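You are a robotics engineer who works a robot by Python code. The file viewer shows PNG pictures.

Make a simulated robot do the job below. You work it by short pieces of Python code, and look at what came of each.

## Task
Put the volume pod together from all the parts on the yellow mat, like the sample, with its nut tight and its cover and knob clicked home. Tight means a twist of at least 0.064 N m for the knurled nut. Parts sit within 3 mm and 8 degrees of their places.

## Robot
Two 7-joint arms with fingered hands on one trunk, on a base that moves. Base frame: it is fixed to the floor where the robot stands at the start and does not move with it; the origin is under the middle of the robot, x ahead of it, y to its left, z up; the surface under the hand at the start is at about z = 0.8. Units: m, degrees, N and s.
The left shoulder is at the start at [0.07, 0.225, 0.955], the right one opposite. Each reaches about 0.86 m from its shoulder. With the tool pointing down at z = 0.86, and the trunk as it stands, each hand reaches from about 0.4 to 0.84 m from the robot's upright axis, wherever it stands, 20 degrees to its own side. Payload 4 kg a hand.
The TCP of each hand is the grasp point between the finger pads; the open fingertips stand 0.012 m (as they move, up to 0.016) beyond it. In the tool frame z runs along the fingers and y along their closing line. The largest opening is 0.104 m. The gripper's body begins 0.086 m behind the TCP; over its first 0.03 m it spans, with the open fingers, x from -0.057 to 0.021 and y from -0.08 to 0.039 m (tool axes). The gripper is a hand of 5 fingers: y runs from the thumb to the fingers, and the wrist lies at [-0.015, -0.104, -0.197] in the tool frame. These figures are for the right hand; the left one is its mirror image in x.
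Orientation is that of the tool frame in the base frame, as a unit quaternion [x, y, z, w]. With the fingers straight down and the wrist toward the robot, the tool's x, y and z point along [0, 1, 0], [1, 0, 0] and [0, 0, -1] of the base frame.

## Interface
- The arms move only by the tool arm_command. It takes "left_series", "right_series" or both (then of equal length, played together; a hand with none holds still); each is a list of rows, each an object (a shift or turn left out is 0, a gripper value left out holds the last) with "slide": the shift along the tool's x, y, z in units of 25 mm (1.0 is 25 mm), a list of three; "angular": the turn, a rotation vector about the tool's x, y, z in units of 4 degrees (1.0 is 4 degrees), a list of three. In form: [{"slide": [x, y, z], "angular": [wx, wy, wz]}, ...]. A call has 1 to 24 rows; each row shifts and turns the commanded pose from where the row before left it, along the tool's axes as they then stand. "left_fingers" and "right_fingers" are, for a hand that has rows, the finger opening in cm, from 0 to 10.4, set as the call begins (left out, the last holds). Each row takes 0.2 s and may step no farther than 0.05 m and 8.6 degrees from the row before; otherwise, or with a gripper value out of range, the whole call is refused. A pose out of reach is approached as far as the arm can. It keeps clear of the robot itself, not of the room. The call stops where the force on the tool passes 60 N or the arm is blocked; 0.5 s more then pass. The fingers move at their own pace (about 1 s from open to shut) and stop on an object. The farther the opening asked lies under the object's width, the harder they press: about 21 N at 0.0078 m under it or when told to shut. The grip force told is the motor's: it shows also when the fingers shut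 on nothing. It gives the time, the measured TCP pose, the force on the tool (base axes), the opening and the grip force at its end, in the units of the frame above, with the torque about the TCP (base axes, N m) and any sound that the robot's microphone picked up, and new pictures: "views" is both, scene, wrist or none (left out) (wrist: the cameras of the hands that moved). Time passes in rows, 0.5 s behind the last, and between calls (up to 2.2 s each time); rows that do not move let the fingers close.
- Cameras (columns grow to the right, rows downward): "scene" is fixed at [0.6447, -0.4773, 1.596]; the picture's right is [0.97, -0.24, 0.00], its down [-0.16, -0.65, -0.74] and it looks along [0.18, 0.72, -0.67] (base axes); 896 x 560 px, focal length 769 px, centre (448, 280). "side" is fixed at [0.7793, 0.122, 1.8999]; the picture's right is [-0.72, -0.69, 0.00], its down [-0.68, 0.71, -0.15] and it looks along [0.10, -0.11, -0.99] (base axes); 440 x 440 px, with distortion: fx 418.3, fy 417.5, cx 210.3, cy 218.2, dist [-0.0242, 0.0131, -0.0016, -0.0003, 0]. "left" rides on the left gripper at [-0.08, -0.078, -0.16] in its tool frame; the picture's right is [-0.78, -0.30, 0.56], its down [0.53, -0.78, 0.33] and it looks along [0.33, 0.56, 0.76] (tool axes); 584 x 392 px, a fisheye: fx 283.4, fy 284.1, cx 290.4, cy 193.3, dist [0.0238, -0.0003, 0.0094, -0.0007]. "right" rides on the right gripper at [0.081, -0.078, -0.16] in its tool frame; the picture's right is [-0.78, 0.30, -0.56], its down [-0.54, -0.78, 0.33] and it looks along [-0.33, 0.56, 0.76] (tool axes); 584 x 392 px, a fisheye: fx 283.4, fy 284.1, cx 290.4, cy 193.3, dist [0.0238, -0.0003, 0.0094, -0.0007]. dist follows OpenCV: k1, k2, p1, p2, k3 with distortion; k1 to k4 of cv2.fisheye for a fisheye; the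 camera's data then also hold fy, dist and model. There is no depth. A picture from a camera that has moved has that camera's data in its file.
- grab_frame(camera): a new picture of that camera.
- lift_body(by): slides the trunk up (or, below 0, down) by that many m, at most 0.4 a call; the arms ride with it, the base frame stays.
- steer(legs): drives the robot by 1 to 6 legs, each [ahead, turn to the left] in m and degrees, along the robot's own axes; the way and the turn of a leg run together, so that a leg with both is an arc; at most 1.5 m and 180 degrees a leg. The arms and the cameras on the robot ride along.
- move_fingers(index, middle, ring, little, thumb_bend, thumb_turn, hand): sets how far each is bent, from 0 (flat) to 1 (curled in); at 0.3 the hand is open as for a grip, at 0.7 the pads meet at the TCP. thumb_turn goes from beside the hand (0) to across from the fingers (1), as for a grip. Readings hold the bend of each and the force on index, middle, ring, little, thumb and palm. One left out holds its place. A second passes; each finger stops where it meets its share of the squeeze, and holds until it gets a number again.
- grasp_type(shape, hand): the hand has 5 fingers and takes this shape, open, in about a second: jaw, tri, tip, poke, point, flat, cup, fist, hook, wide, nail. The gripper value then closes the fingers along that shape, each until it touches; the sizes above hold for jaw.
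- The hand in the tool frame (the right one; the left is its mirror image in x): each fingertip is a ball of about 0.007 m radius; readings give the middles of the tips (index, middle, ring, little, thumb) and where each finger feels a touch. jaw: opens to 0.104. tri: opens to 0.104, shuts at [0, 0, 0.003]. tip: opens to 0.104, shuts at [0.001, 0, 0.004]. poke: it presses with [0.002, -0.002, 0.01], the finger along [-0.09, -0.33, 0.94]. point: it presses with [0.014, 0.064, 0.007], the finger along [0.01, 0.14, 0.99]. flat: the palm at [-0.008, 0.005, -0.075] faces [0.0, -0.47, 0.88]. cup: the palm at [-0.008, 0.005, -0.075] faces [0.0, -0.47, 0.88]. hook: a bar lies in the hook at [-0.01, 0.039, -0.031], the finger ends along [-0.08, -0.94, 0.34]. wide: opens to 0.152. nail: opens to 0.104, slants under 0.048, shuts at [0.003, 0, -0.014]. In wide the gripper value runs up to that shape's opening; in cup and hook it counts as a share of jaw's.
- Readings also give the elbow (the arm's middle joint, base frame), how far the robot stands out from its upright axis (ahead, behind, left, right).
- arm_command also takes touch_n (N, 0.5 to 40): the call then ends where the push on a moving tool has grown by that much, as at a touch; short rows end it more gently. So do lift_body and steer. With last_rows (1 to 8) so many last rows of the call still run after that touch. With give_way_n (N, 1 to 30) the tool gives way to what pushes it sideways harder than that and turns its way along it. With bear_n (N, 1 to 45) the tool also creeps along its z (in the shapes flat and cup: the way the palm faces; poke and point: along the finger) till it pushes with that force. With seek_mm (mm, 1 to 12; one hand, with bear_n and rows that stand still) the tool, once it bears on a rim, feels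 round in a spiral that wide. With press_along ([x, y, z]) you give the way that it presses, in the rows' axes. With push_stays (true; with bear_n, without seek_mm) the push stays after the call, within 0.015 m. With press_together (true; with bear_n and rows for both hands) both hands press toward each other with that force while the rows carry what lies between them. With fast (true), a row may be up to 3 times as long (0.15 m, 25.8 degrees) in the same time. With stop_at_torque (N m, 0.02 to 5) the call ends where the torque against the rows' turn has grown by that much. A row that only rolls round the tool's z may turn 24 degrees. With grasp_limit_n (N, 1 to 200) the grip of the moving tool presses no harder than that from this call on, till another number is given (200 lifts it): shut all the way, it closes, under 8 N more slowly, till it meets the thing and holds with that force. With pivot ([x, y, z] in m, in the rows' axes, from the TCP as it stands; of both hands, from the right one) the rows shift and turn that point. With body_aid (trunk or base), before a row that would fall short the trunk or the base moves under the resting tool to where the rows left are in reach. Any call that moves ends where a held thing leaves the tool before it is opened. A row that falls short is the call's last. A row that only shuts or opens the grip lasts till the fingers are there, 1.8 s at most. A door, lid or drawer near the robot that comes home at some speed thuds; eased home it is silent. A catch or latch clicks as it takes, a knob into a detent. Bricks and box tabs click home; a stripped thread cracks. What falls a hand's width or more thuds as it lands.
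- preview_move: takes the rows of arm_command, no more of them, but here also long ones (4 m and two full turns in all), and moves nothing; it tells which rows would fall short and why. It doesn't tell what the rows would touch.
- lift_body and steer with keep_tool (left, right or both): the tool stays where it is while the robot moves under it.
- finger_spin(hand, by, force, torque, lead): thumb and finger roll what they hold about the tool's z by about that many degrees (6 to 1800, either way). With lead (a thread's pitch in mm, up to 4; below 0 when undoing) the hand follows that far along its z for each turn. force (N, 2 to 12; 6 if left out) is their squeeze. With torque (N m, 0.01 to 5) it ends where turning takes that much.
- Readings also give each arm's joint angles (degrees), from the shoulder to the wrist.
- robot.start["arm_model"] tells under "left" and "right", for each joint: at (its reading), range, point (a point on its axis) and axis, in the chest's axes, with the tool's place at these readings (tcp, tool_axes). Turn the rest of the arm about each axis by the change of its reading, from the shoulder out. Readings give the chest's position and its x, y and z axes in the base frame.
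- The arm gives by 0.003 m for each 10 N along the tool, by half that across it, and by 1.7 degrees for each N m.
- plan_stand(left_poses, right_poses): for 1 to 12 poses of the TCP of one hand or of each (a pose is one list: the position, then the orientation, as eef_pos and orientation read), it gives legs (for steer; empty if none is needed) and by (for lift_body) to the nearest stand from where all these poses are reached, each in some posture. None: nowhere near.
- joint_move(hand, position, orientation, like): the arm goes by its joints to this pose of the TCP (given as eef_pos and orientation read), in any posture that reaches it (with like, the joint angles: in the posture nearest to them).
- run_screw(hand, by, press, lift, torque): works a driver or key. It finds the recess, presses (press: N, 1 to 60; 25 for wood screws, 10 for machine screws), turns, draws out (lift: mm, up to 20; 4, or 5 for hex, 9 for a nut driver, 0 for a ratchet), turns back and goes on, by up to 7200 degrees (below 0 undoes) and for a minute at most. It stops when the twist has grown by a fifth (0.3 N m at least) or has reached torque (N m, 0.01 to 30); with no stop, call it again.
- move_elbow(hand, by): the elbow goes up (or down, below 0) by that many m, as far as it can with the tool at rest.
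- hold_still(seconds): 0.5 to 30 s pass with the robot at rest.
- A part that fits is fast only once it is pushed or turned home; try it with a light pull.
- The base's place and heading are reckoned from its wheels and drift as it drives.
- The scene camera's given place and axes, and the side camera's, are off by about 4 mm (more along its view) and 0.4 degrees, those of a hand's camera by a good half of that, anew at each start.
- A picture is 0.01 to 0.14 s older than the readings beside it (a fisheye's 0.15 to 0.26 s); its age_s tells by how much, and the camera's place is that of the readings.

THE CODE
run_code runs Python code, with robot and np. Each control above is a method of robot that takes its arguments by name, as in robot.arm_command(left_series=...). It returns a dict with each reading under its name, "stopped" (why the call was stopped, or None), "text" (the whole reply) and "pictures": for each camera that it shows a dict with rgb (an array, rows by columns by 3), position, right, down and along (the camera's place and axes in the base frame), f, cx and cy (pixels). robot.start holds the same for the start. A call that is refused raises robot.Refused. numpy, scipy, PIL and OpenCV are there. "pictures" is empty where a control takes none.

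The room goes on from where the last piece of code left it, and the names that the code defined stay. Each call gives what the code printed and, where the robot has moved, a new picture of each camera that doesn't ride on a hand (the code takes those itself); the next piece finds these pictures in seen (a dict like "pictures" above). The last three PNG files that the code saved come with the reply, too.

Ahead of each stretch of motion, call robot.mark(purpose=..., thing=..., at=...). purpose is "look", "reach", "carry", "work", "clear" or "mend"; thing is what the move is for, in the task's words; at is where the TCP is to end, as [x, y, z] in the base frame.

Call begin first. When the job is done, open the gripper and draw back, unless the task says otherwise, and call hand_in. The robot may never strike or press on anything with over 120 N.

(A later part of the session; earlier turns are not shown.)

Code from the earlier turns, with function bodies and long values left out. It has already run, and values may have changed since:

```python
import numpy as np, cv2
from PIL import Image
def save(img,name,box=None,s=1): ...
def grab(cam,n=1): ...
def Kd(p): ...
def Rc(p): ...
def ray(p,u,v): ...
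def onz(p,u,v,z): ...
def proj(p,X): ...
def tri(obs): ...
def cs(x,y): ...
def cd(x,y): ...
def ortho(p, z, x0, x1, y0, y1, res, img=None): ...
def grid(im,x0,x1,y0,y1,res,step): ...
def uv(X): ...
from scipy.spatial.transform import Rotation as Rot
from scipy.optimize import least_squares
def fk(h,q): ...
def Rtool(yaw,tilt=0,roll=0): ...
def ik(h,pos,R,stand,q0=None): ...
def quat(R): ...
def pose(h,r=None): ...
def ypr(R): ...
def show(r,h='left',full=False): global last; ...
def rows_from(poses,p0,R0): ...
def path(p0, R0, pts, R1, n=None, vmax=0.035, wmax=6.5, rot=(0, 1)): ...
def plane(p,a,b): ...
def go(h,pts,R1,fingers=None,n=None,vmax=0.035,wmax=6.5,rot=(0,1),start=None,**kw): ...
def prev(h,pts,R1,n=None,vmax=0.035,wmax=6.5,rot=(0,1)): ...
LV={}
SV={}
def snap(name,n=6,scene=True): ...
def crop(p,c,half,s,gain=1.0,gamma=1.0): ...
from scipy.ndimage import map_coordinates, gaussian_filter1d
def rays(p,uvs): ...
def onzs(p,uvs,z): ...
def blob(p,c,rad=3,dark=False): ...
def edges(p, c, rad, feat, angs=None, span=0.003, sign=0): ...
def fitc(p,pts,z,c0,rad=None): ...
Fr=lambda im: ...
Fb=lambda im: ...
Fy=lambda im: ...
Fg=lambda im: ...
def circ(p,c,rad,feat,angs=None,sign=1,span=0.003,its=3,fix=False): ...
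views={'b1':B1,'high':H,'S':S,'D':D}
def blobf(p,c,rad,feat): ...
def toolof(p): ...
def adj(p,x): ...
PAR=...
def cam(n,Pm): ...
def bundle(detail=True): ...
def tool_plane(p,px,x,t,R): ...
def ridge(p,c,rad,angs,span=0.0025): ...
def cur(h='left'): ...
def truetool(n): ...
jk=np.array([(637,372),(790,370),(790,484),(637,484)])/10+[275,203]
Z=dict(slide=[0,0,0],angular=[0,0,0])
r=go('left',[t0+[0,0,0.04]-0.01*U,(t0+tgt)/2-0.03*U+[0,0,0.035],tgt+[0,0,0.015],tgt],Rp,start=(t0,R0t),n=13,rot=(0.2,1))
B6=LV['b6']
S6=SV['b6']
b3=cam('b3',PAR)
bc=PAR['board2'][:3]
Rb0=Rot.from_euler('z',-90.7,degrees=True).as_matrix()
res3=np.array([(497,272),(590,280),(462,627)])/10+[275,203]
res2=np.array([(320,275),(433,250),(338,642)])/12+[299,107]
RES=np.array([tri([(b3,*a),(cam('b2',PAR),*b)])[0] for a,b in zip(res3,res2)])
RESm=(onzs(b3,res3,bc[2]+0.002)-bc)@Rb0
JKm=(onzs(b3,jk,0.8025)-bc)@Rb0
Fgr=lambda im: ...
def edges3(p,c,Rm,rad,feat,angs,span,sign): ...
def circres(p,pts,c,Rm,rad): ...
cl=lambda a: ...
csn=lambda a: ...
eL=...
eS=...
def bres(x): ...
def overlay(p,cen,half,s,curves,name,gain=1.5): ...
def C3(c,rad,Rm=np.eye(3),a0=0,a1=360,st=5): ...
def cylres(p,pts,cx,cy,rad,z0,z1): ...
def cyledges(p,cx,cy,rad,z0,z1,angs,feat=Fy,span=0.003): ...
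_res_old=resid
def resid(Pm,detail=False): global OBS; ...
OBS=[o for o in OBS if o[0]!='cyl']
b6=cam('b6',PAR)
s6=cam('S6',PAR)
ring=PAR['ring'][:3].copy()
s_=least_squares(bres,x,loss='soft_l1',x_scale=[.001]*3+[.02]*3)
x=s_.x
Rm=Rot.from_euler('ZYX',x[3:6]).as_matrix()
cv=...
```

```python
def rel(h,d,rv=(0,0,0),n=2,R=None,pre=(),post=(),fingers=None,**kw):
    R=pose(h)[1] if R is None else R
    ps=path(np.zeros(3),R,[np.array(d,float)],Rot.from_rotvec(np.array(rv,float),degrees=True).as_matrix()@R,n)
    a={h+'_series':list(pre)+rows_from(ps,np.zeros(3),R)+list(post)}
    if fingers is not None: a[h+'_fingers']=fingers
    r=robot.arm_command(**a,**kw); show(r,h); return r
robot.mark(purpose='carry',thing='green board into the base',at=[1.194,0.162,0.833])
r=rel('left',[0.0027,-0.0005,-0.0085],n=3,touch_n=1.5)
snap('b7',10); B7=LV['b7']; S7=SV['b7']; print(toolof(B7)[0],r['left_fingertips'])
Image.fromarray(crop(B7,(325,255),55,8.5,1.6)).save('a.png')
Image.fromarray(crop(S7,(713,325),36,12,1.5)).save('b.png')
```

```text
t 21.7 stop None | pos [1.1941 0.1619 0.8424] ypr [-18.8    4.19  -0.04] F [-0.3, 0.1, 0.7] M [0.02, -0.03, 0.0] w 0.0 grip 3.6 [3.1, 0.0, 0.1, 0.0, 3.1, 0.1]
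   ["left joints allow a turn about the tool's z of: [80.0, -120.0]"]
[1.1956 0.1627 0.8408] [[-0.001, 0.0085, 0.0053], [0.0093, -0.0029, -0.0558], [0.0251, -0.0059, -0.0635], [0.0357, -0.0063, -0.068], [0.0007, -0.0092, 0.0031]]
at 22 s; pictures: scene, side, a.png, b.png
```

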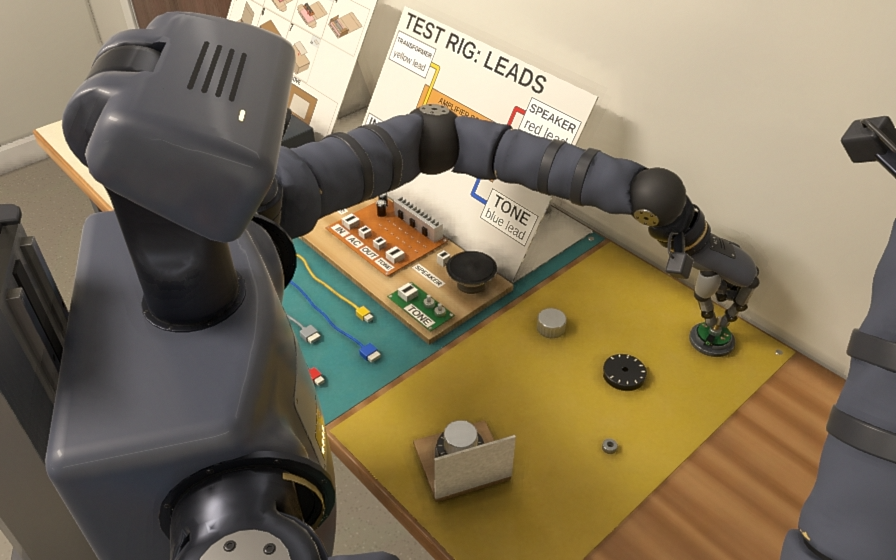

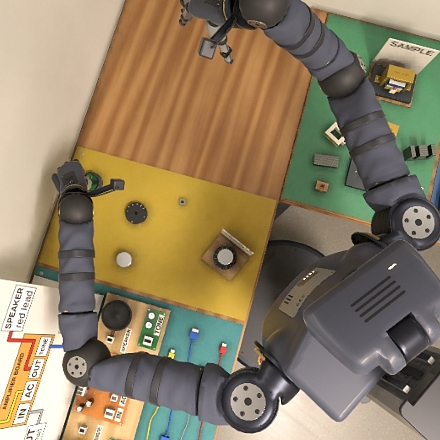

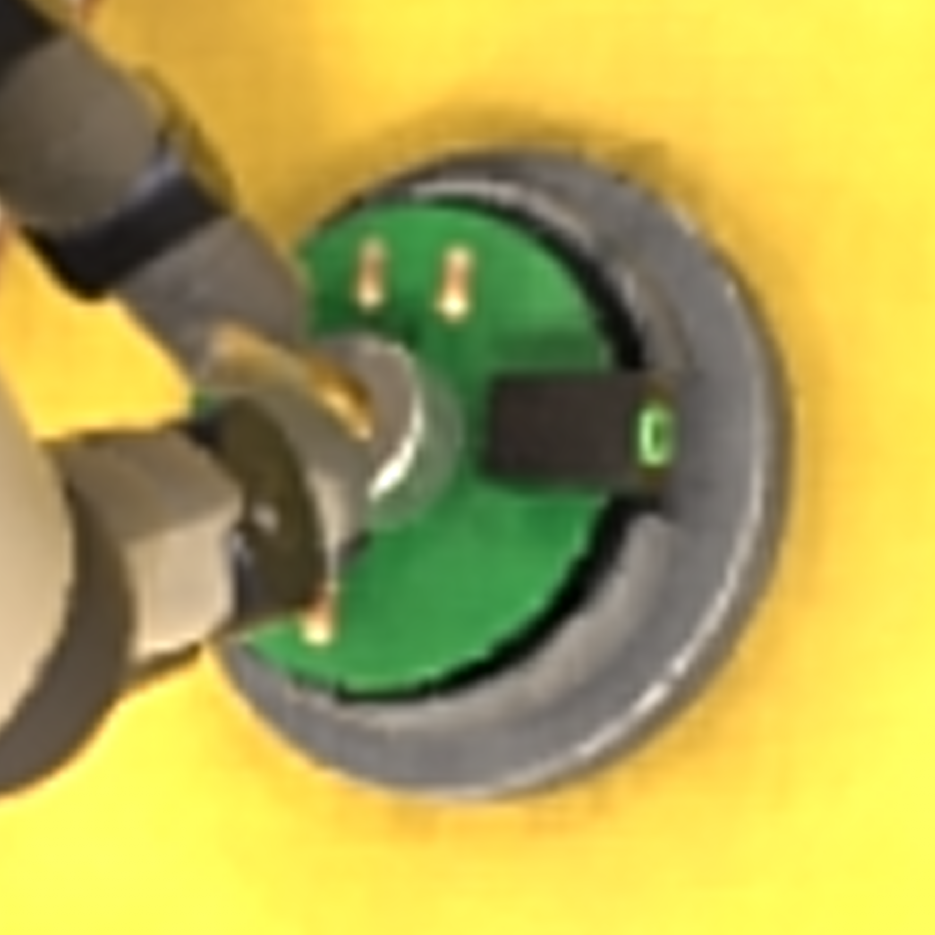

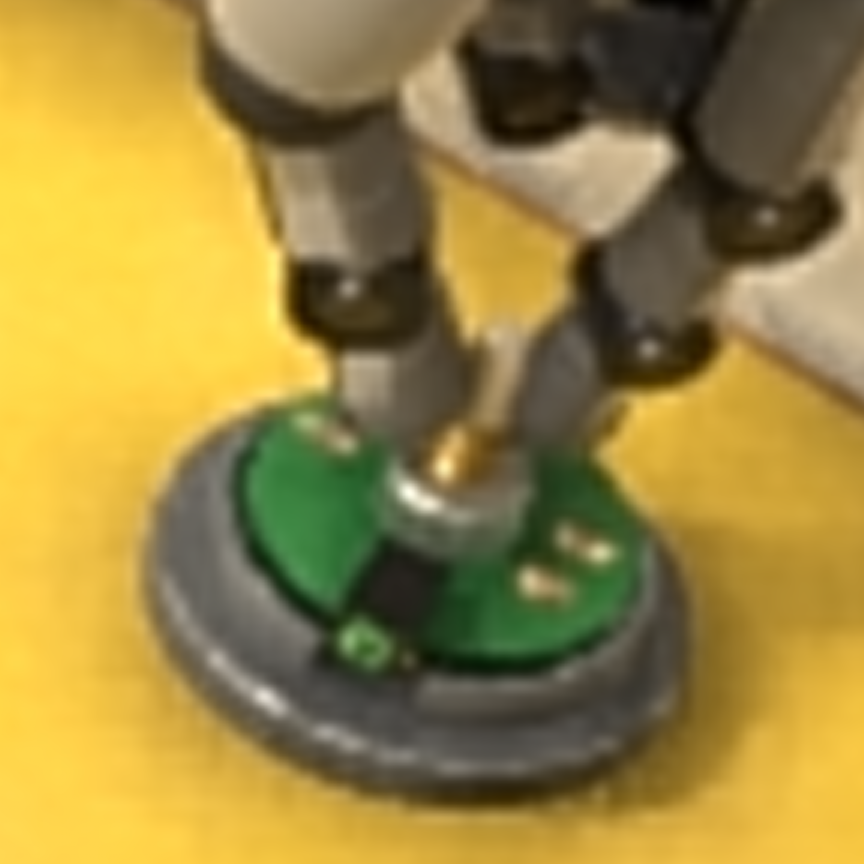

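```python
R=pose('left')[1]; dn=lambda d,R:dict(slide=(R.T@np.array([0,0,-d])/0.025).tolist())
r=robot.arm_command(left_series=[dn(0.002,R)]*3+[dn(0.001,R)]*7,touch_n=2.0); show(r)
snap('b8',10); B8=LV['b8']; S8=SV['b8']; print(toolof(B8)[0],r['left_fingertips'])
Image.fromarray(crop(B8,(325,255),55,8.5,1.6)).save('a.png')
Image.fromarray(crop(S8,(713,325),36,12,1.5)).save('b.png')
```

```text
t 22.8 stop stopped in row 3 (left hand): the force on the tool changed by as much as was asked; the commanded pose now lies on the row's line, as far along as the tool got | pos [1.1941 0.1615 0.8396] ypr [-18.8    4.19  -0.04] F [-1.5, -0.4, 0.5] M [0.02, -0.01, 0.02] w 0.0 grip 4.6 [4.0, 0.0, 0.0, 0.1, 4.4, 0.0]
   ["left joints allow a turn about the tool's z of: [80.0, -120.0]", "stopped in row 3 (left hand): the force on the tool changed by as much as was asked; the commanded pose now lies on the row's line, as far along as the tool got"]
[1.1935 0.1613 0.8378] [[-0.002, 0.0072, 0.0037], [0.0093, -0.0029, -0.0558], [0.0251, -0.0059, -0.0635], [0.0357, -0.0063, -0.068], [-0.001, -0.0091, 0.0033]]
at 23 s; pictures: scene, side, a.png, b.png
```

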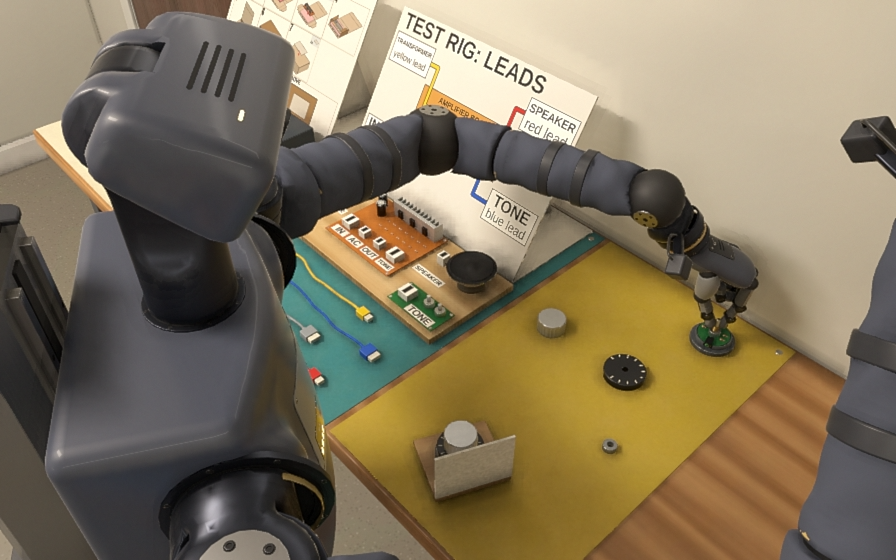

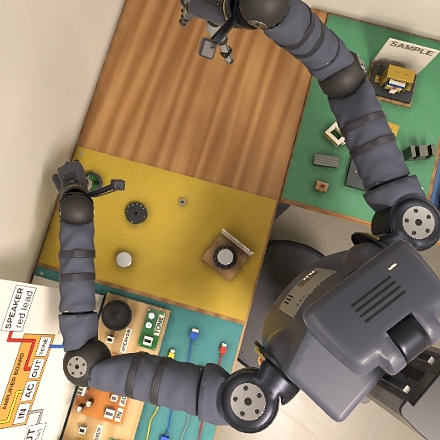

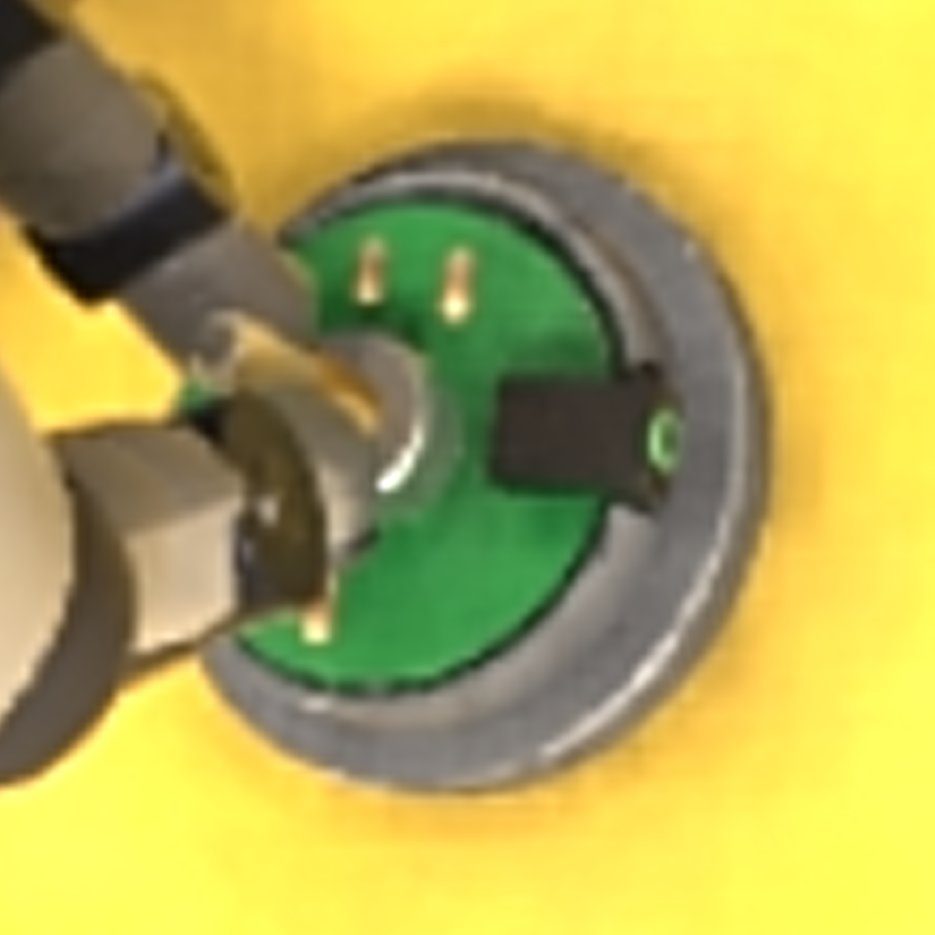

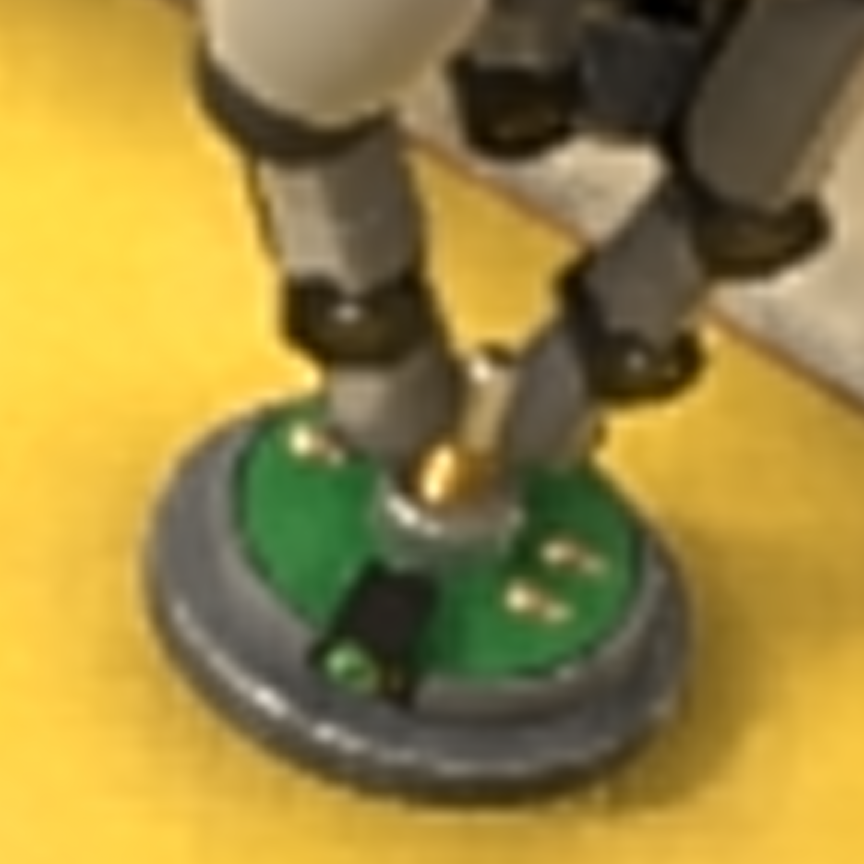

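```python
def register(p,obs,prior=(0.001,0.0015)):
    # per-picture pose against the known base; obs: list of residual functions of the camera
    q0=adj(p,PAR['Lc'])
    f=lambda v:np.concatenate([o(adj(q0,v)) for o in obs]+[v/np.r_[[prior[0]]*3,[prior[1]]*3]])
    s=least_squares(f,np.zeros(6),loss='soft_l1',x_scale=0.001); return adj(q0,s.x),s.x
def regbase(P_,angs=np.r_[130:345:6],extra=True):
    q=adj(P_,PAR['Lc'])
    for it in range(2):
        pts=cyledges(q,*ring[:2],*PAR['fl'],angs,Fr,0.0035)
        obs=[lambda p,pts=pts:cylres(p,pts,*ring[:2],*PAR['fl'])/0.5]
        if extra:
            sc=blobf(P_,proj(q,PAR['screw'])[0],7,Fb); obs.append(lambda p,sc=sc:(proj(p,PAR['screw'])[0]-sc)/0.5)
        q,v=register(P_,obs)
    return q,v
b8,v8=regbase(B8); s8=adj(S8,PAR['S']); print(v8)
eL=cl([(295,242),(350,213),(420,200),(490,212),(550,250),(595,310),(612,360),(603,510),(570,580),(520,635),(450,675),(380,686),(310,672),(245,636),(185,400)])
eS=csn([(310,400),(262,440),(243,495),(256,552),(305,605),(440,668),(510,678),(575,660),(620,618),(636,560),(622,505),(590,465)])
def mkres(b,s,eL,eS,rL,rS,jL,shS,shL):
    def f(x):
        c=x[:3];Rm=Rot.from_euler('ZYX',x[3:6]).as_matrix(); W=lambda m:c+np.atleast_2d(m)@Rm.T
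        return np.r_[circres(b,eL,c,Rm,0.0224)/.5,circres(s,eS,c,Rm,0.0224)/.4,(proj(b,W(RESm[:2]))-rL).ravel()/.5,(proj(s,W(RESm))-rS).ravel()/.5,
          (proj(b,W(JKm))-jL).ravel()/.8,(proj(s,W([0,0,0.0303]))-shS).ravel()/.5,(proj(b,W([0,0,0.0303]))-shL).ravel()/.6]
    return f
f8=mkres(b8,s8,eL,eS,cl([(370,272),(458,285)]),csn([(572,556),(536,604),(316,445)]),cl([(500,376),(648,380),(640,492),(492,485)]),csn([(490,365)]),cl([(213,340)]))
s_=least_squares(f8,x,loss='soft_l1',x_scale=[.001]*3+[.02]*3)
x8=s_.x; Rm=Rot.from_euler('ZYX',x8[3:6]).as_matrix(); print(x8[:3]-ring,np.degrees(x8[3:]),'axis',Rm[:,2],np.round(f8(x8),1))
cv=[(C3(x8[:3],0.0224,Rm),(255,0,0)),(C3(ring,PAR['ring'][3],a0=-122.7,a1=208),(0,255,255)),(x8[:3]+np.outer(np.linspace(0,0.0303,10),Rm[:,2]),(255,0,255))]
overlay(b8,(325,255),55,8.5,cv,'a.png'); overlay(s8,(713,325),36,12,cv,'b.png')
```

```text
[-0.0008  0.0011  0.0004  0.0004  0.0001 -0.0003]
[0.0001 0.0004 0.0002] [-139.4011    3.7357   -0.8689] axis [-0.0396 -0.0539  0.9978] [ 0.   0.2  0.1 -0.1 -0.5 -0.4 -0.5  0.2  1.2  1.4  1.1 -0.  -1.3 -1.2 -0.8  0.6 -0.3 -0.8 -1.1 -2.7 -2.1  0.2  0.6  0.3  0.4  0.8  0.4 -0.  -0.7
  0.1 -0.6  0.5  0.2 -0.1 -0.2  0.5  0.1 -0.1 -0.2 -0.2  0.3  0.1  0.   0.2 -0.4  0.8 -0.9  0.1  1.2]
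at 23 s; pictures: a.png, b.png
```

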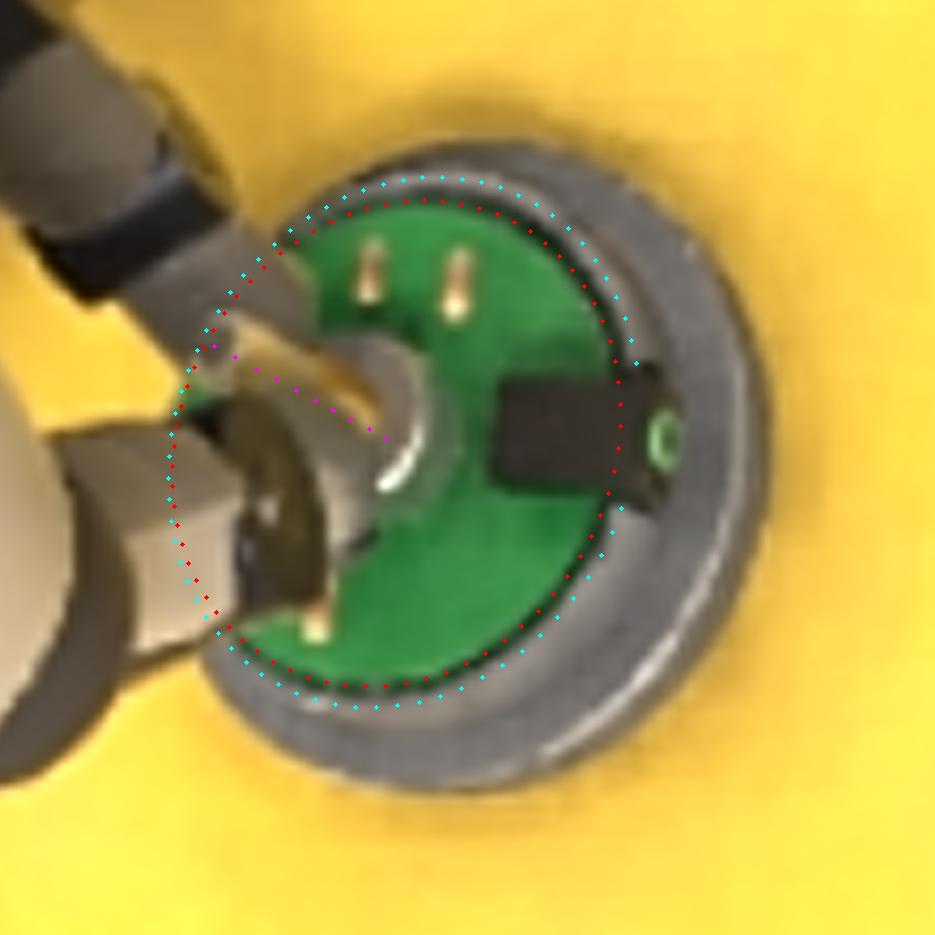

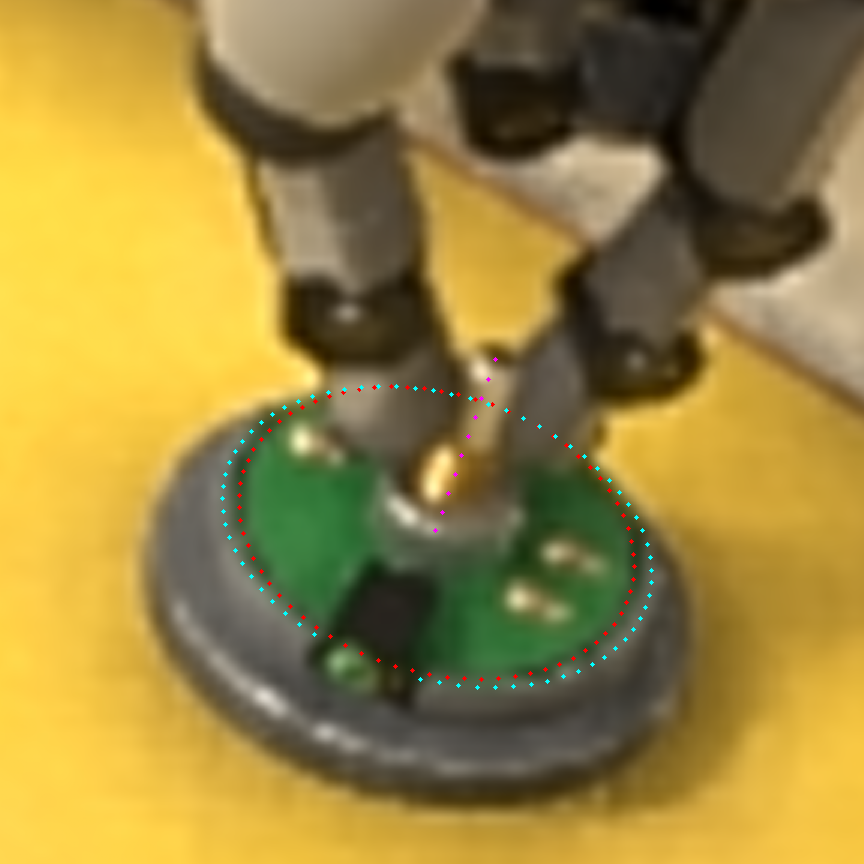

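```python
R=pose('left')[1]; mv=lambda d,R:dict(slide=(R.T@np.array(d,float)/0.025).tolist())
r=robot.arm_command(left_series=[mv([-0.0008,-0.0007,0],R)]+[dn(0.001,R)]*10,touch_n=3.0); show(r)
snap('b9',10); B9=LV['b9']; S9=SV['b9']; print(toolof(B9)[0],r['left_fingertips'])
Image.fromarray(crop(B9,(325,255),55,8.5,1.6)).save('a.png')
Image.fromarray(crop(S9,(713,325),36,12,1.5)).save('b.png')
```

```text
t 25.7 stop stopped in row 11 (left hand): the force on the tool changed by as much as was asked; the commanded pose now lies on the row's line, as far along as the tool got | pos [1.1928 0.1617 0.8339] ypr [-18.9    4.36  -0.01] F [-0.8, 0.9, 2.9] M [0.0, -0.01, 0.0] w 0.0009 grip 4.3 [4.8, 0.1, 0.1, 0.0, 4.4, 0.0]
   ["left joints allow a turn about the tool's z of: [80.0, -120.0]", "stopped in row 11 (left hand): the force on the tool changed by as much as was asked; the commanded pose now lies on the row's line, as far along as the tool got"]
[1.1936 0.1632 0.833 ] [[-0.0015, 0.0073, 0.0042], [0.0093, -0.0029, -0.0558], [0.0243, -0.0061, -0.0619], [0.0357, -0.0063, -0.068], [-0.0004, -0.0093, 0.003]]
at 26 s; pictures: scene, side, a.png, b.png
```

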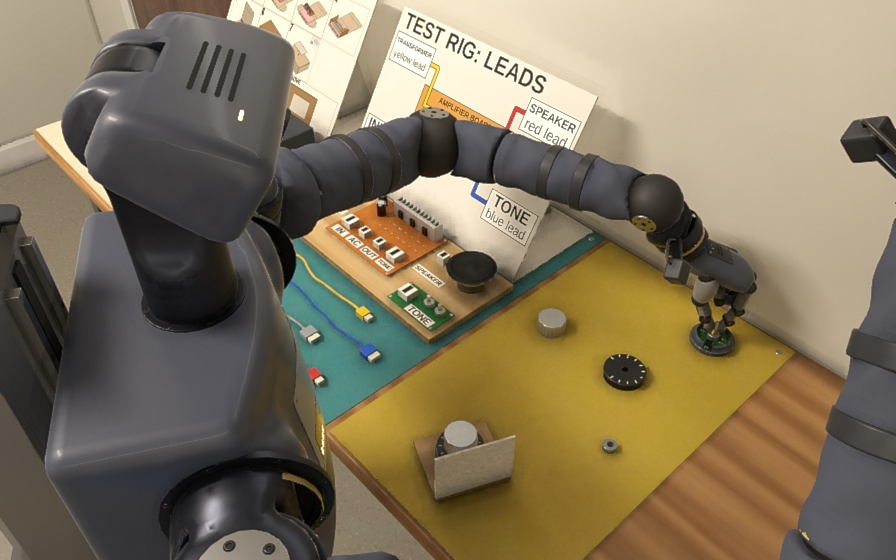

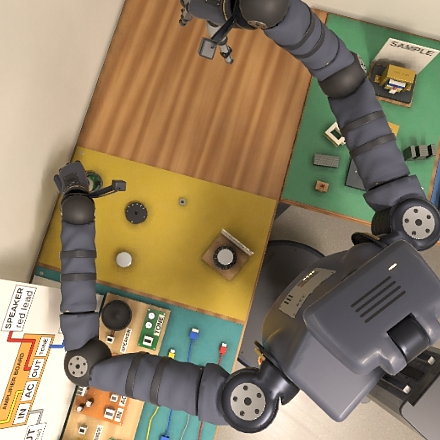

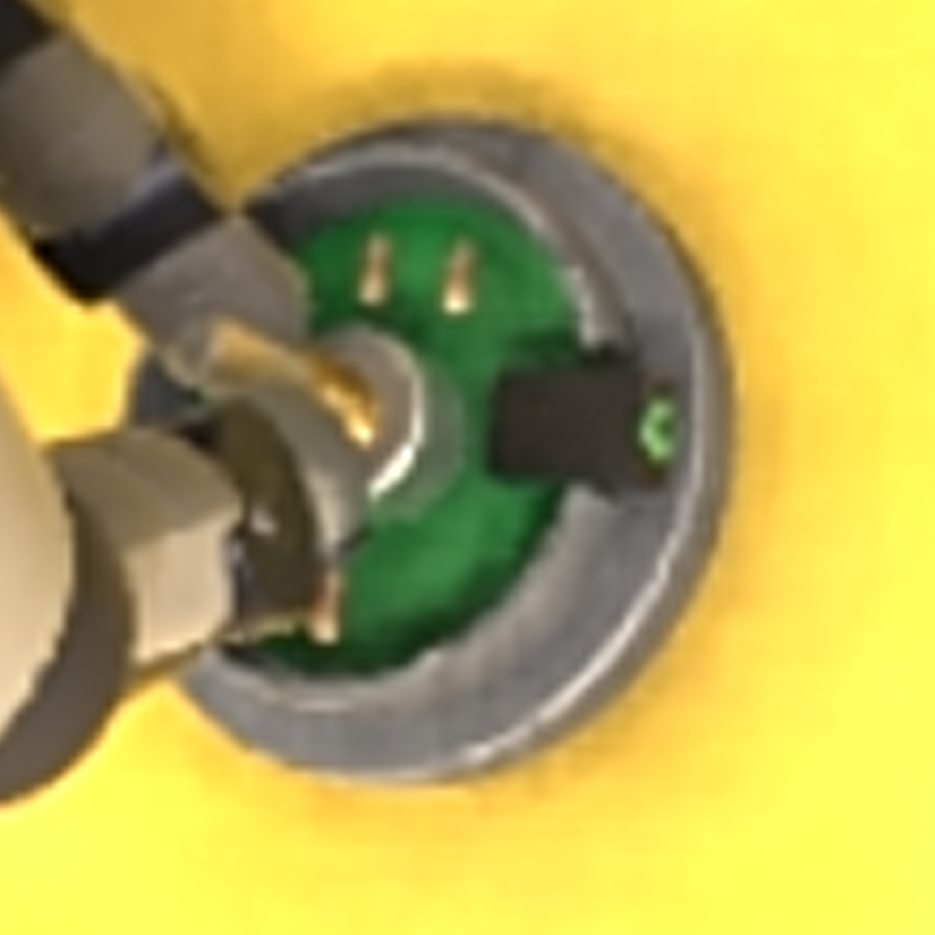

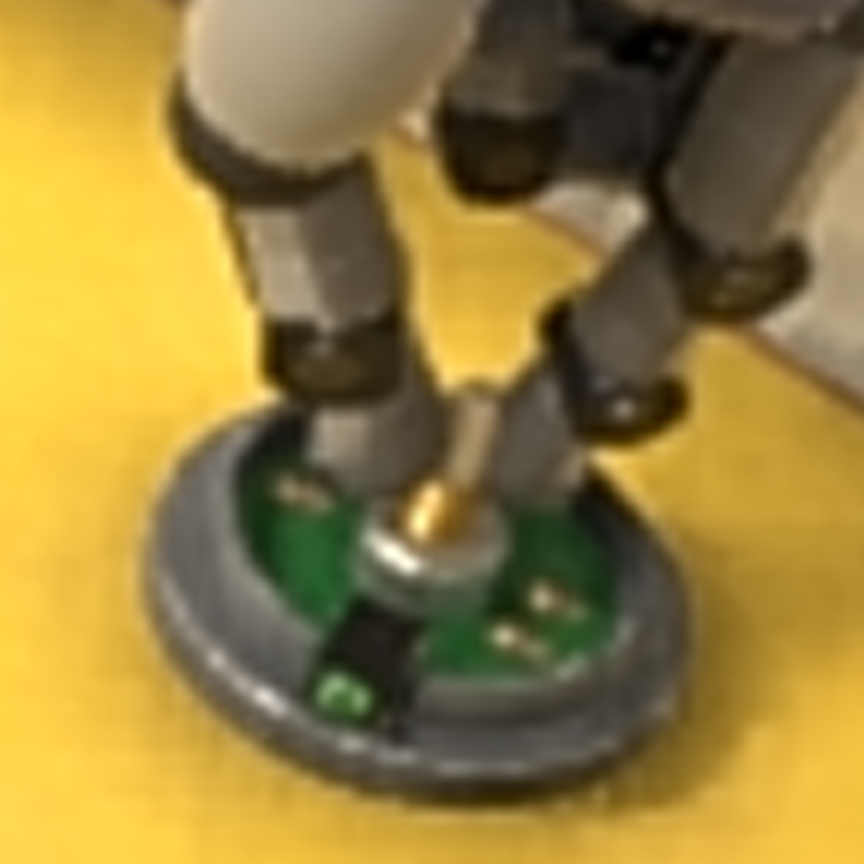

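```python
b9,v9=regbase(B9); s9=adj(S9,PAR['S']); print(v9)
rL=cl([(376,270),(459,277)]); rS=csn([(555,603),(520,643),(302,492)]); jL=cl([(500,372),(642,372),(636,480),(494,476)])
def f9(x):
    c=x[:3];Rm=Rot.from_euler('ZYX',x[3:6]).as_matrix(); W=lambda m:c+np.atleast_2d(m)@Rm.T
    return np.r_[circres(b9,cl([(300,245),(350,213),(420,199),(490,208),(540,240)]),c,Rm,0.0224)/.5,(proj(b9,W(RESm))-np.vstack([rL,cl([(326,607)])])).ravel()/.5,(proj(s9,W(RESm))-rS).ravel()/.5,
      (proj(b9,W(JKm))-jL).ravel()/.8,(proj(s9,W([0,0,0.0303]))-csn([(478,403)])).ravel()/.5,(proj(b9,W([0,0,0.0303]))-cl([(202,352)])).ravel()/.7,(c[:2]-ring[:2])/0.0004]
s_=least_squares(f9,x8,loss='soft_l1',x_scale=[.001]*3+[.02]*3)
x9=s_.x; Rm=Rot.from_euler('ZYX',x9[3:6]).as_matrix(); print(x9[:3]-ring,x9[:3],np.degrees(x9[3:]),'axis',Rm[:,2],np.round(f9(x9),1))
stand=(0.51,0.0015,0.2,1.085)
for n,p_,yaw in [('cover',(1.047,0.133,0.80),y) for y in (-70,-55,-40,-30)]+[('base',(1.193,0.161,0.812),y) for y in (-10,10,28,36)]:
    print(n,yaw,*ik('left',p_,Rtool(yaw),stand,r['left_joint angles']))
```

```text
[ 0.0019  0.0004  0.0006  0.0003 -0.0007 -0.0001]
[-0.0002 -0.0001 -0.0074] [1.1925 0.1603 0.8062] [-138.6019    1.069     0.1695] axis [-0.016  -0.0101  0.9998] [-0.1  0.7  0.1  0.2 -0.8 -1.1 -0.2 -0.4  0.7  0.1 -0.4  0.7  0.   0.3  0.7  0.   0.8 -0.5 -0.3 -0.2  0.3  0.1  0.5 -0.2  0.2  0.1 -0.5  0.3 -0.2
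 -0.6 -0.3]
cover -70 [ 67.  46. -74.  97.  90. -57. -27.] 0.0 [0.8031 0.4532 0.9971]
cover -55 [ 71.  49. -81. 103.  78. -51.  -2.] 0.0 [0.7986 0.4635 1.0144]
cover -40 [ 73.  49. -84. 108.  63. -52.  24.] 0.0 [0.7984 0.465  1.0191]
cover -30 [ 72.  49. -83. 111.  54. -57.  39.] 0.0 [0.8004 0.4617 1.0141]
base -10 [ 76.  34. -82.  79.  56. -59.  41.] 0.0 [0.8563 0.3949 1.021 ]
base 10 [ 76.  30. -82.  79.  45. -71.  64.] 0.0 [0.8664 0.3756 1.018 ]
base 28 [ 77.  25. -82.  76.  42. -82.  81.] 0.0 [0.8787 0.3491 1.0181]
base 36 [ 77.  22. -83.  73.  41. -87.  87.] 0.0 [0.8842 0.3352 1.0191]
at 26 s; pictures: none, as the robot has not moved
```

```python
robot.mark(purpose='clear',thing='green board in the base',at=[1.193,0.161,0.865])
t0,R0t=toolof(B9)
r=robot.arm_command(left_series=[Z,Z],left_fingers=2.2,grasp_limit_n=200); show(r)
cov=PAR['cover'][:3].copy()
robot.mark(purpose='reach',thing='cover',at=[cov[0],cov[1],0.875])
r=go('left',[t0+[0,0,0.06],t0+[-0.03,-0.005,0.085],cov+[0.01,0,0.10],np.r_[cov[:2],0.872]],Rtool(-55),start=(t0,R0t),vmax=0.025,rot=(0.2,1))
r=robot.grasp_type(shape='tri',hand='left'); show(r); print(r['left_fingertips'],r['left_elbow'])
snap('c1',10); C1=LV['c1']; print(toolof(C1)[0],ypr(toolof(C1)[1]))
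save(C1['rgb'],'a.png',None,2)
Image.fromarray(crop(SV['c1'],(713,330),30,14,1.5)).save('b.png')
```

```text
t 27.3 stop None | pos [1.1932 0.1624 0.8333] ypr [-18.8    4.19  -0.04] F [-0.3, 0.7, -0.9] M [0.02, 0.02, 0.02] w 0.0207 grip 0.1 [0.0, 0.0, 0.1, 0.0, 0.0, 0.1]
   ["left joints allow a turn about the tool's z of: [80.0, -120.0]"]
t 30.0 stop None | pos [1.0469 0.1306 0.8717] ypr [-54.83  -0.07  -0.22] F [0.4, 0.1, -0.2] M [0.02, 0.0, 0.01] w 0.0205 grip 0.1 [0.1, 0.0, 0.1, 0.0, 0.0, 0.1]
   ["left joints allow a turn about the tool's z of: [160.0, -170.0]"]
t 30.9 stop None | pos [1.047  0.1308 0.8717] ypr [-54.83  -0.07  -0.22] F [-0.6, 0.0, 0.1] M [0.02, 0.01, -0.02] w 0.0955 grip 0.0 [0.0, 0.0, 0.0, 0.0, 0.0, 0.1]
[[-0.0065, 0.0574, 0.0032], [0.0098, 0.0551, 0.004], [0.0251, -0.0076, -0.0558], [0.0366, -0.0079, -0.0623], [0.0003, -0.0586, 0.0023]] [0.8015, 0.4631, 1.0423]
[1.0453 0.1316 0.8704] [-54.94   0.04  -0.33]
at 41 s; pictures: scene, side, a.png, b.png
```

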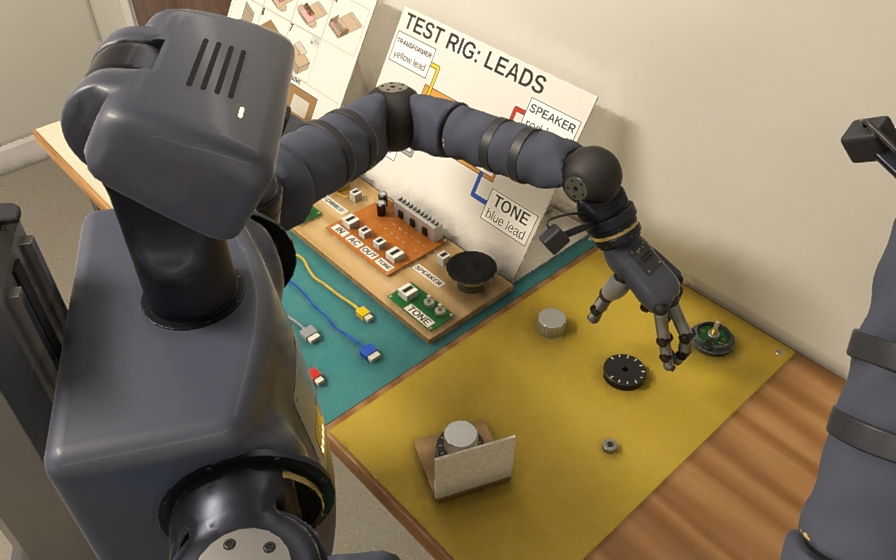

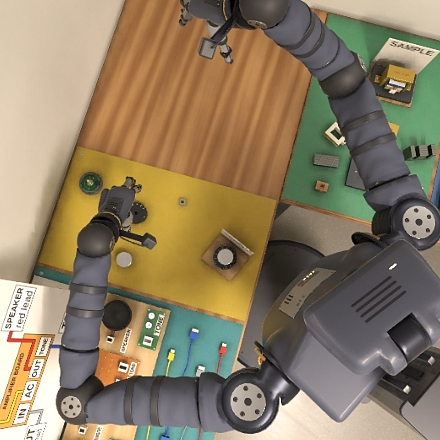

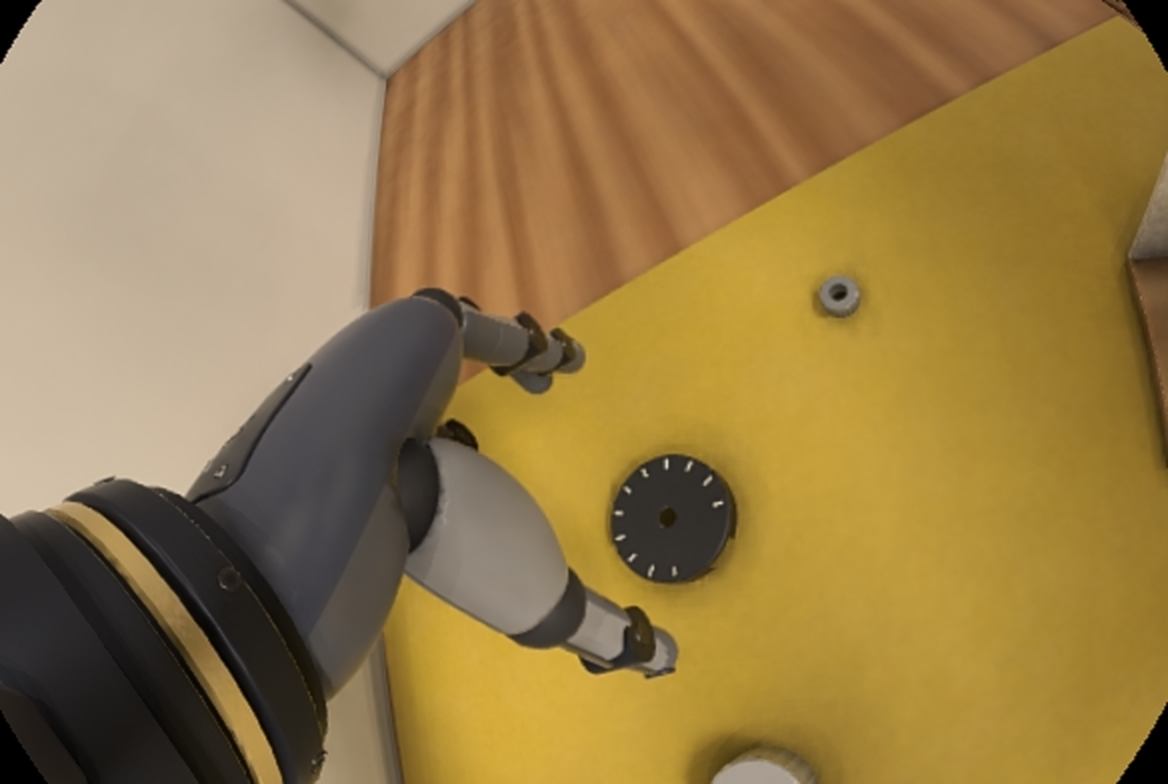

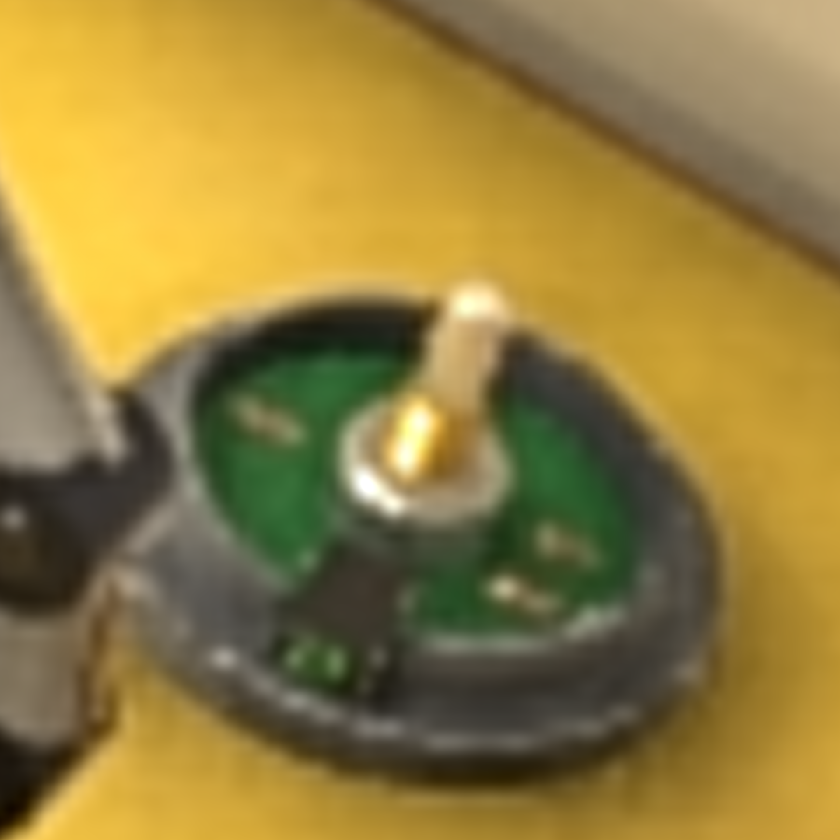

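```python
views['c1']=C1; PAR['v_c1']=np.zeros(6); c1=cam('c1',PAR)
def tickpts(c,a0,rad=0.0242):
    a=a0+np.radians(-45-27*np.arange(11)); return np.c_[c[0]+rad*np.cos(a),c[1]+rad*np.sin(a),np.full(11,c[2])]
tk3=np.array([blob(C1,q,4) for q in proj(c1,tickpts(PAR['cover'],PAR['cover'][5]))])
print((tk3-proj(c1,tickpts(PAR['cover'],PAR['cover'][5]))).mean(0))
OBS+=[('ticks','c1','cover',tk3),('pt','c1','hole',blob(C1,(333.5,258),7,True)),('pt','c1','nuthole',blob(C1,(419,146),5.5,True))]
OBS=[o for o in OBS if not(o[0]=='cyl' and o[1]=='b3')]
pts=cyledges(cam('b3',PAR),*ring[:2],*PAR['fl'],np.r_[100:270:6],Fr,0.0025); OBS.append(('cyl','b3','ring',pts))
bundle(); ring=PAR['ring'][:3].copy()
print(truetool('c1')[0])
Image.fromarray(crop(C1,(337,259),40,11,1.8)).save('a.png')
Image.fromarray(crop(C1,(419,148),18,24,1.4)).save('b.png')
Sx=grab('scene',8); Image.fromarray(crop(Sx,(713,330),30,14,1.5)).save('c.png')
```

```text
[ 2.0179 -0.8985]
pt high screw [ 0.1 -2.6]
pt D screw [-1.  -1.1]
tip b1  [0.4 1.2]
tip b2  [ 0.9 -1.2]
tip b2  [-1.4 -0.5]
pt b3 screw [-0.7  1.2]
pt b3 shaft2 [-2.2 -0.2]
circ b6 ring 0.96
pt c1 hole [-2.3 -0.6]
cyl b1 0.08 0.18
cyl b2 -0.06 0.25
cyl b6 -0.12 0.36
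cyl S -0.03 0.25
cyl b3 -0.05 0.5
Lc [ 0.0003  0.0004 -0.0024 -0.0001 -0.0024 -0.0046] +- [0.0005 0.0005 0.0012 0.002  0.0018 0.0031]
S [-0.0008  0.001  -0.0017 -0.0032 -0.0018  0.0013] +- [0.0035 0.0043 0.0039 0.0037 0.0031 0.0034]
D [ 0.0001  0.0012 -0.0041 -0.0033  0.0017  0.0043] +- [0.0054 0.0059 0.0047 0.0052 0.0049 0.0041]
board [1.0938 0.263  0.7981 0.0225] +- [0.0006 0.0008 0.0015 0.0002]
cover [1.0463 0.1326 0.8094 0.0289 0.0243 2.7182] +- [0.0007 0.0006 0.0014 0.0003 0.0001 0.0034]
screw [1.275  0.1188 0.7969] +- [0.0017 0.0009 0.0021]
nuthole [0.9794 0.0258 0.8045] +- [0.001  0.0009 0.0017]
knob [0.9786 0.2396 0.8196] +- [0.0009 0.0009 0.0019]
hs [0.8287 0.8065] +- [0.0015 0.0017]
ring [1.1927 0.1601 0.8129 0.0245] +- [0.0009 0.0007 0.0015 0.0002]
board2 [1.1826 0.2434 0.7981 0.0225] +- [0.0008 0.0008 0.0015 0.0002]
fl [0.0309 0.7984 0.8052] +- [0.0002 0.0015 0.0016]
[1.046  0.1321 0.8706]
at 46 s; pictures: a.png, b.png, c.png
```

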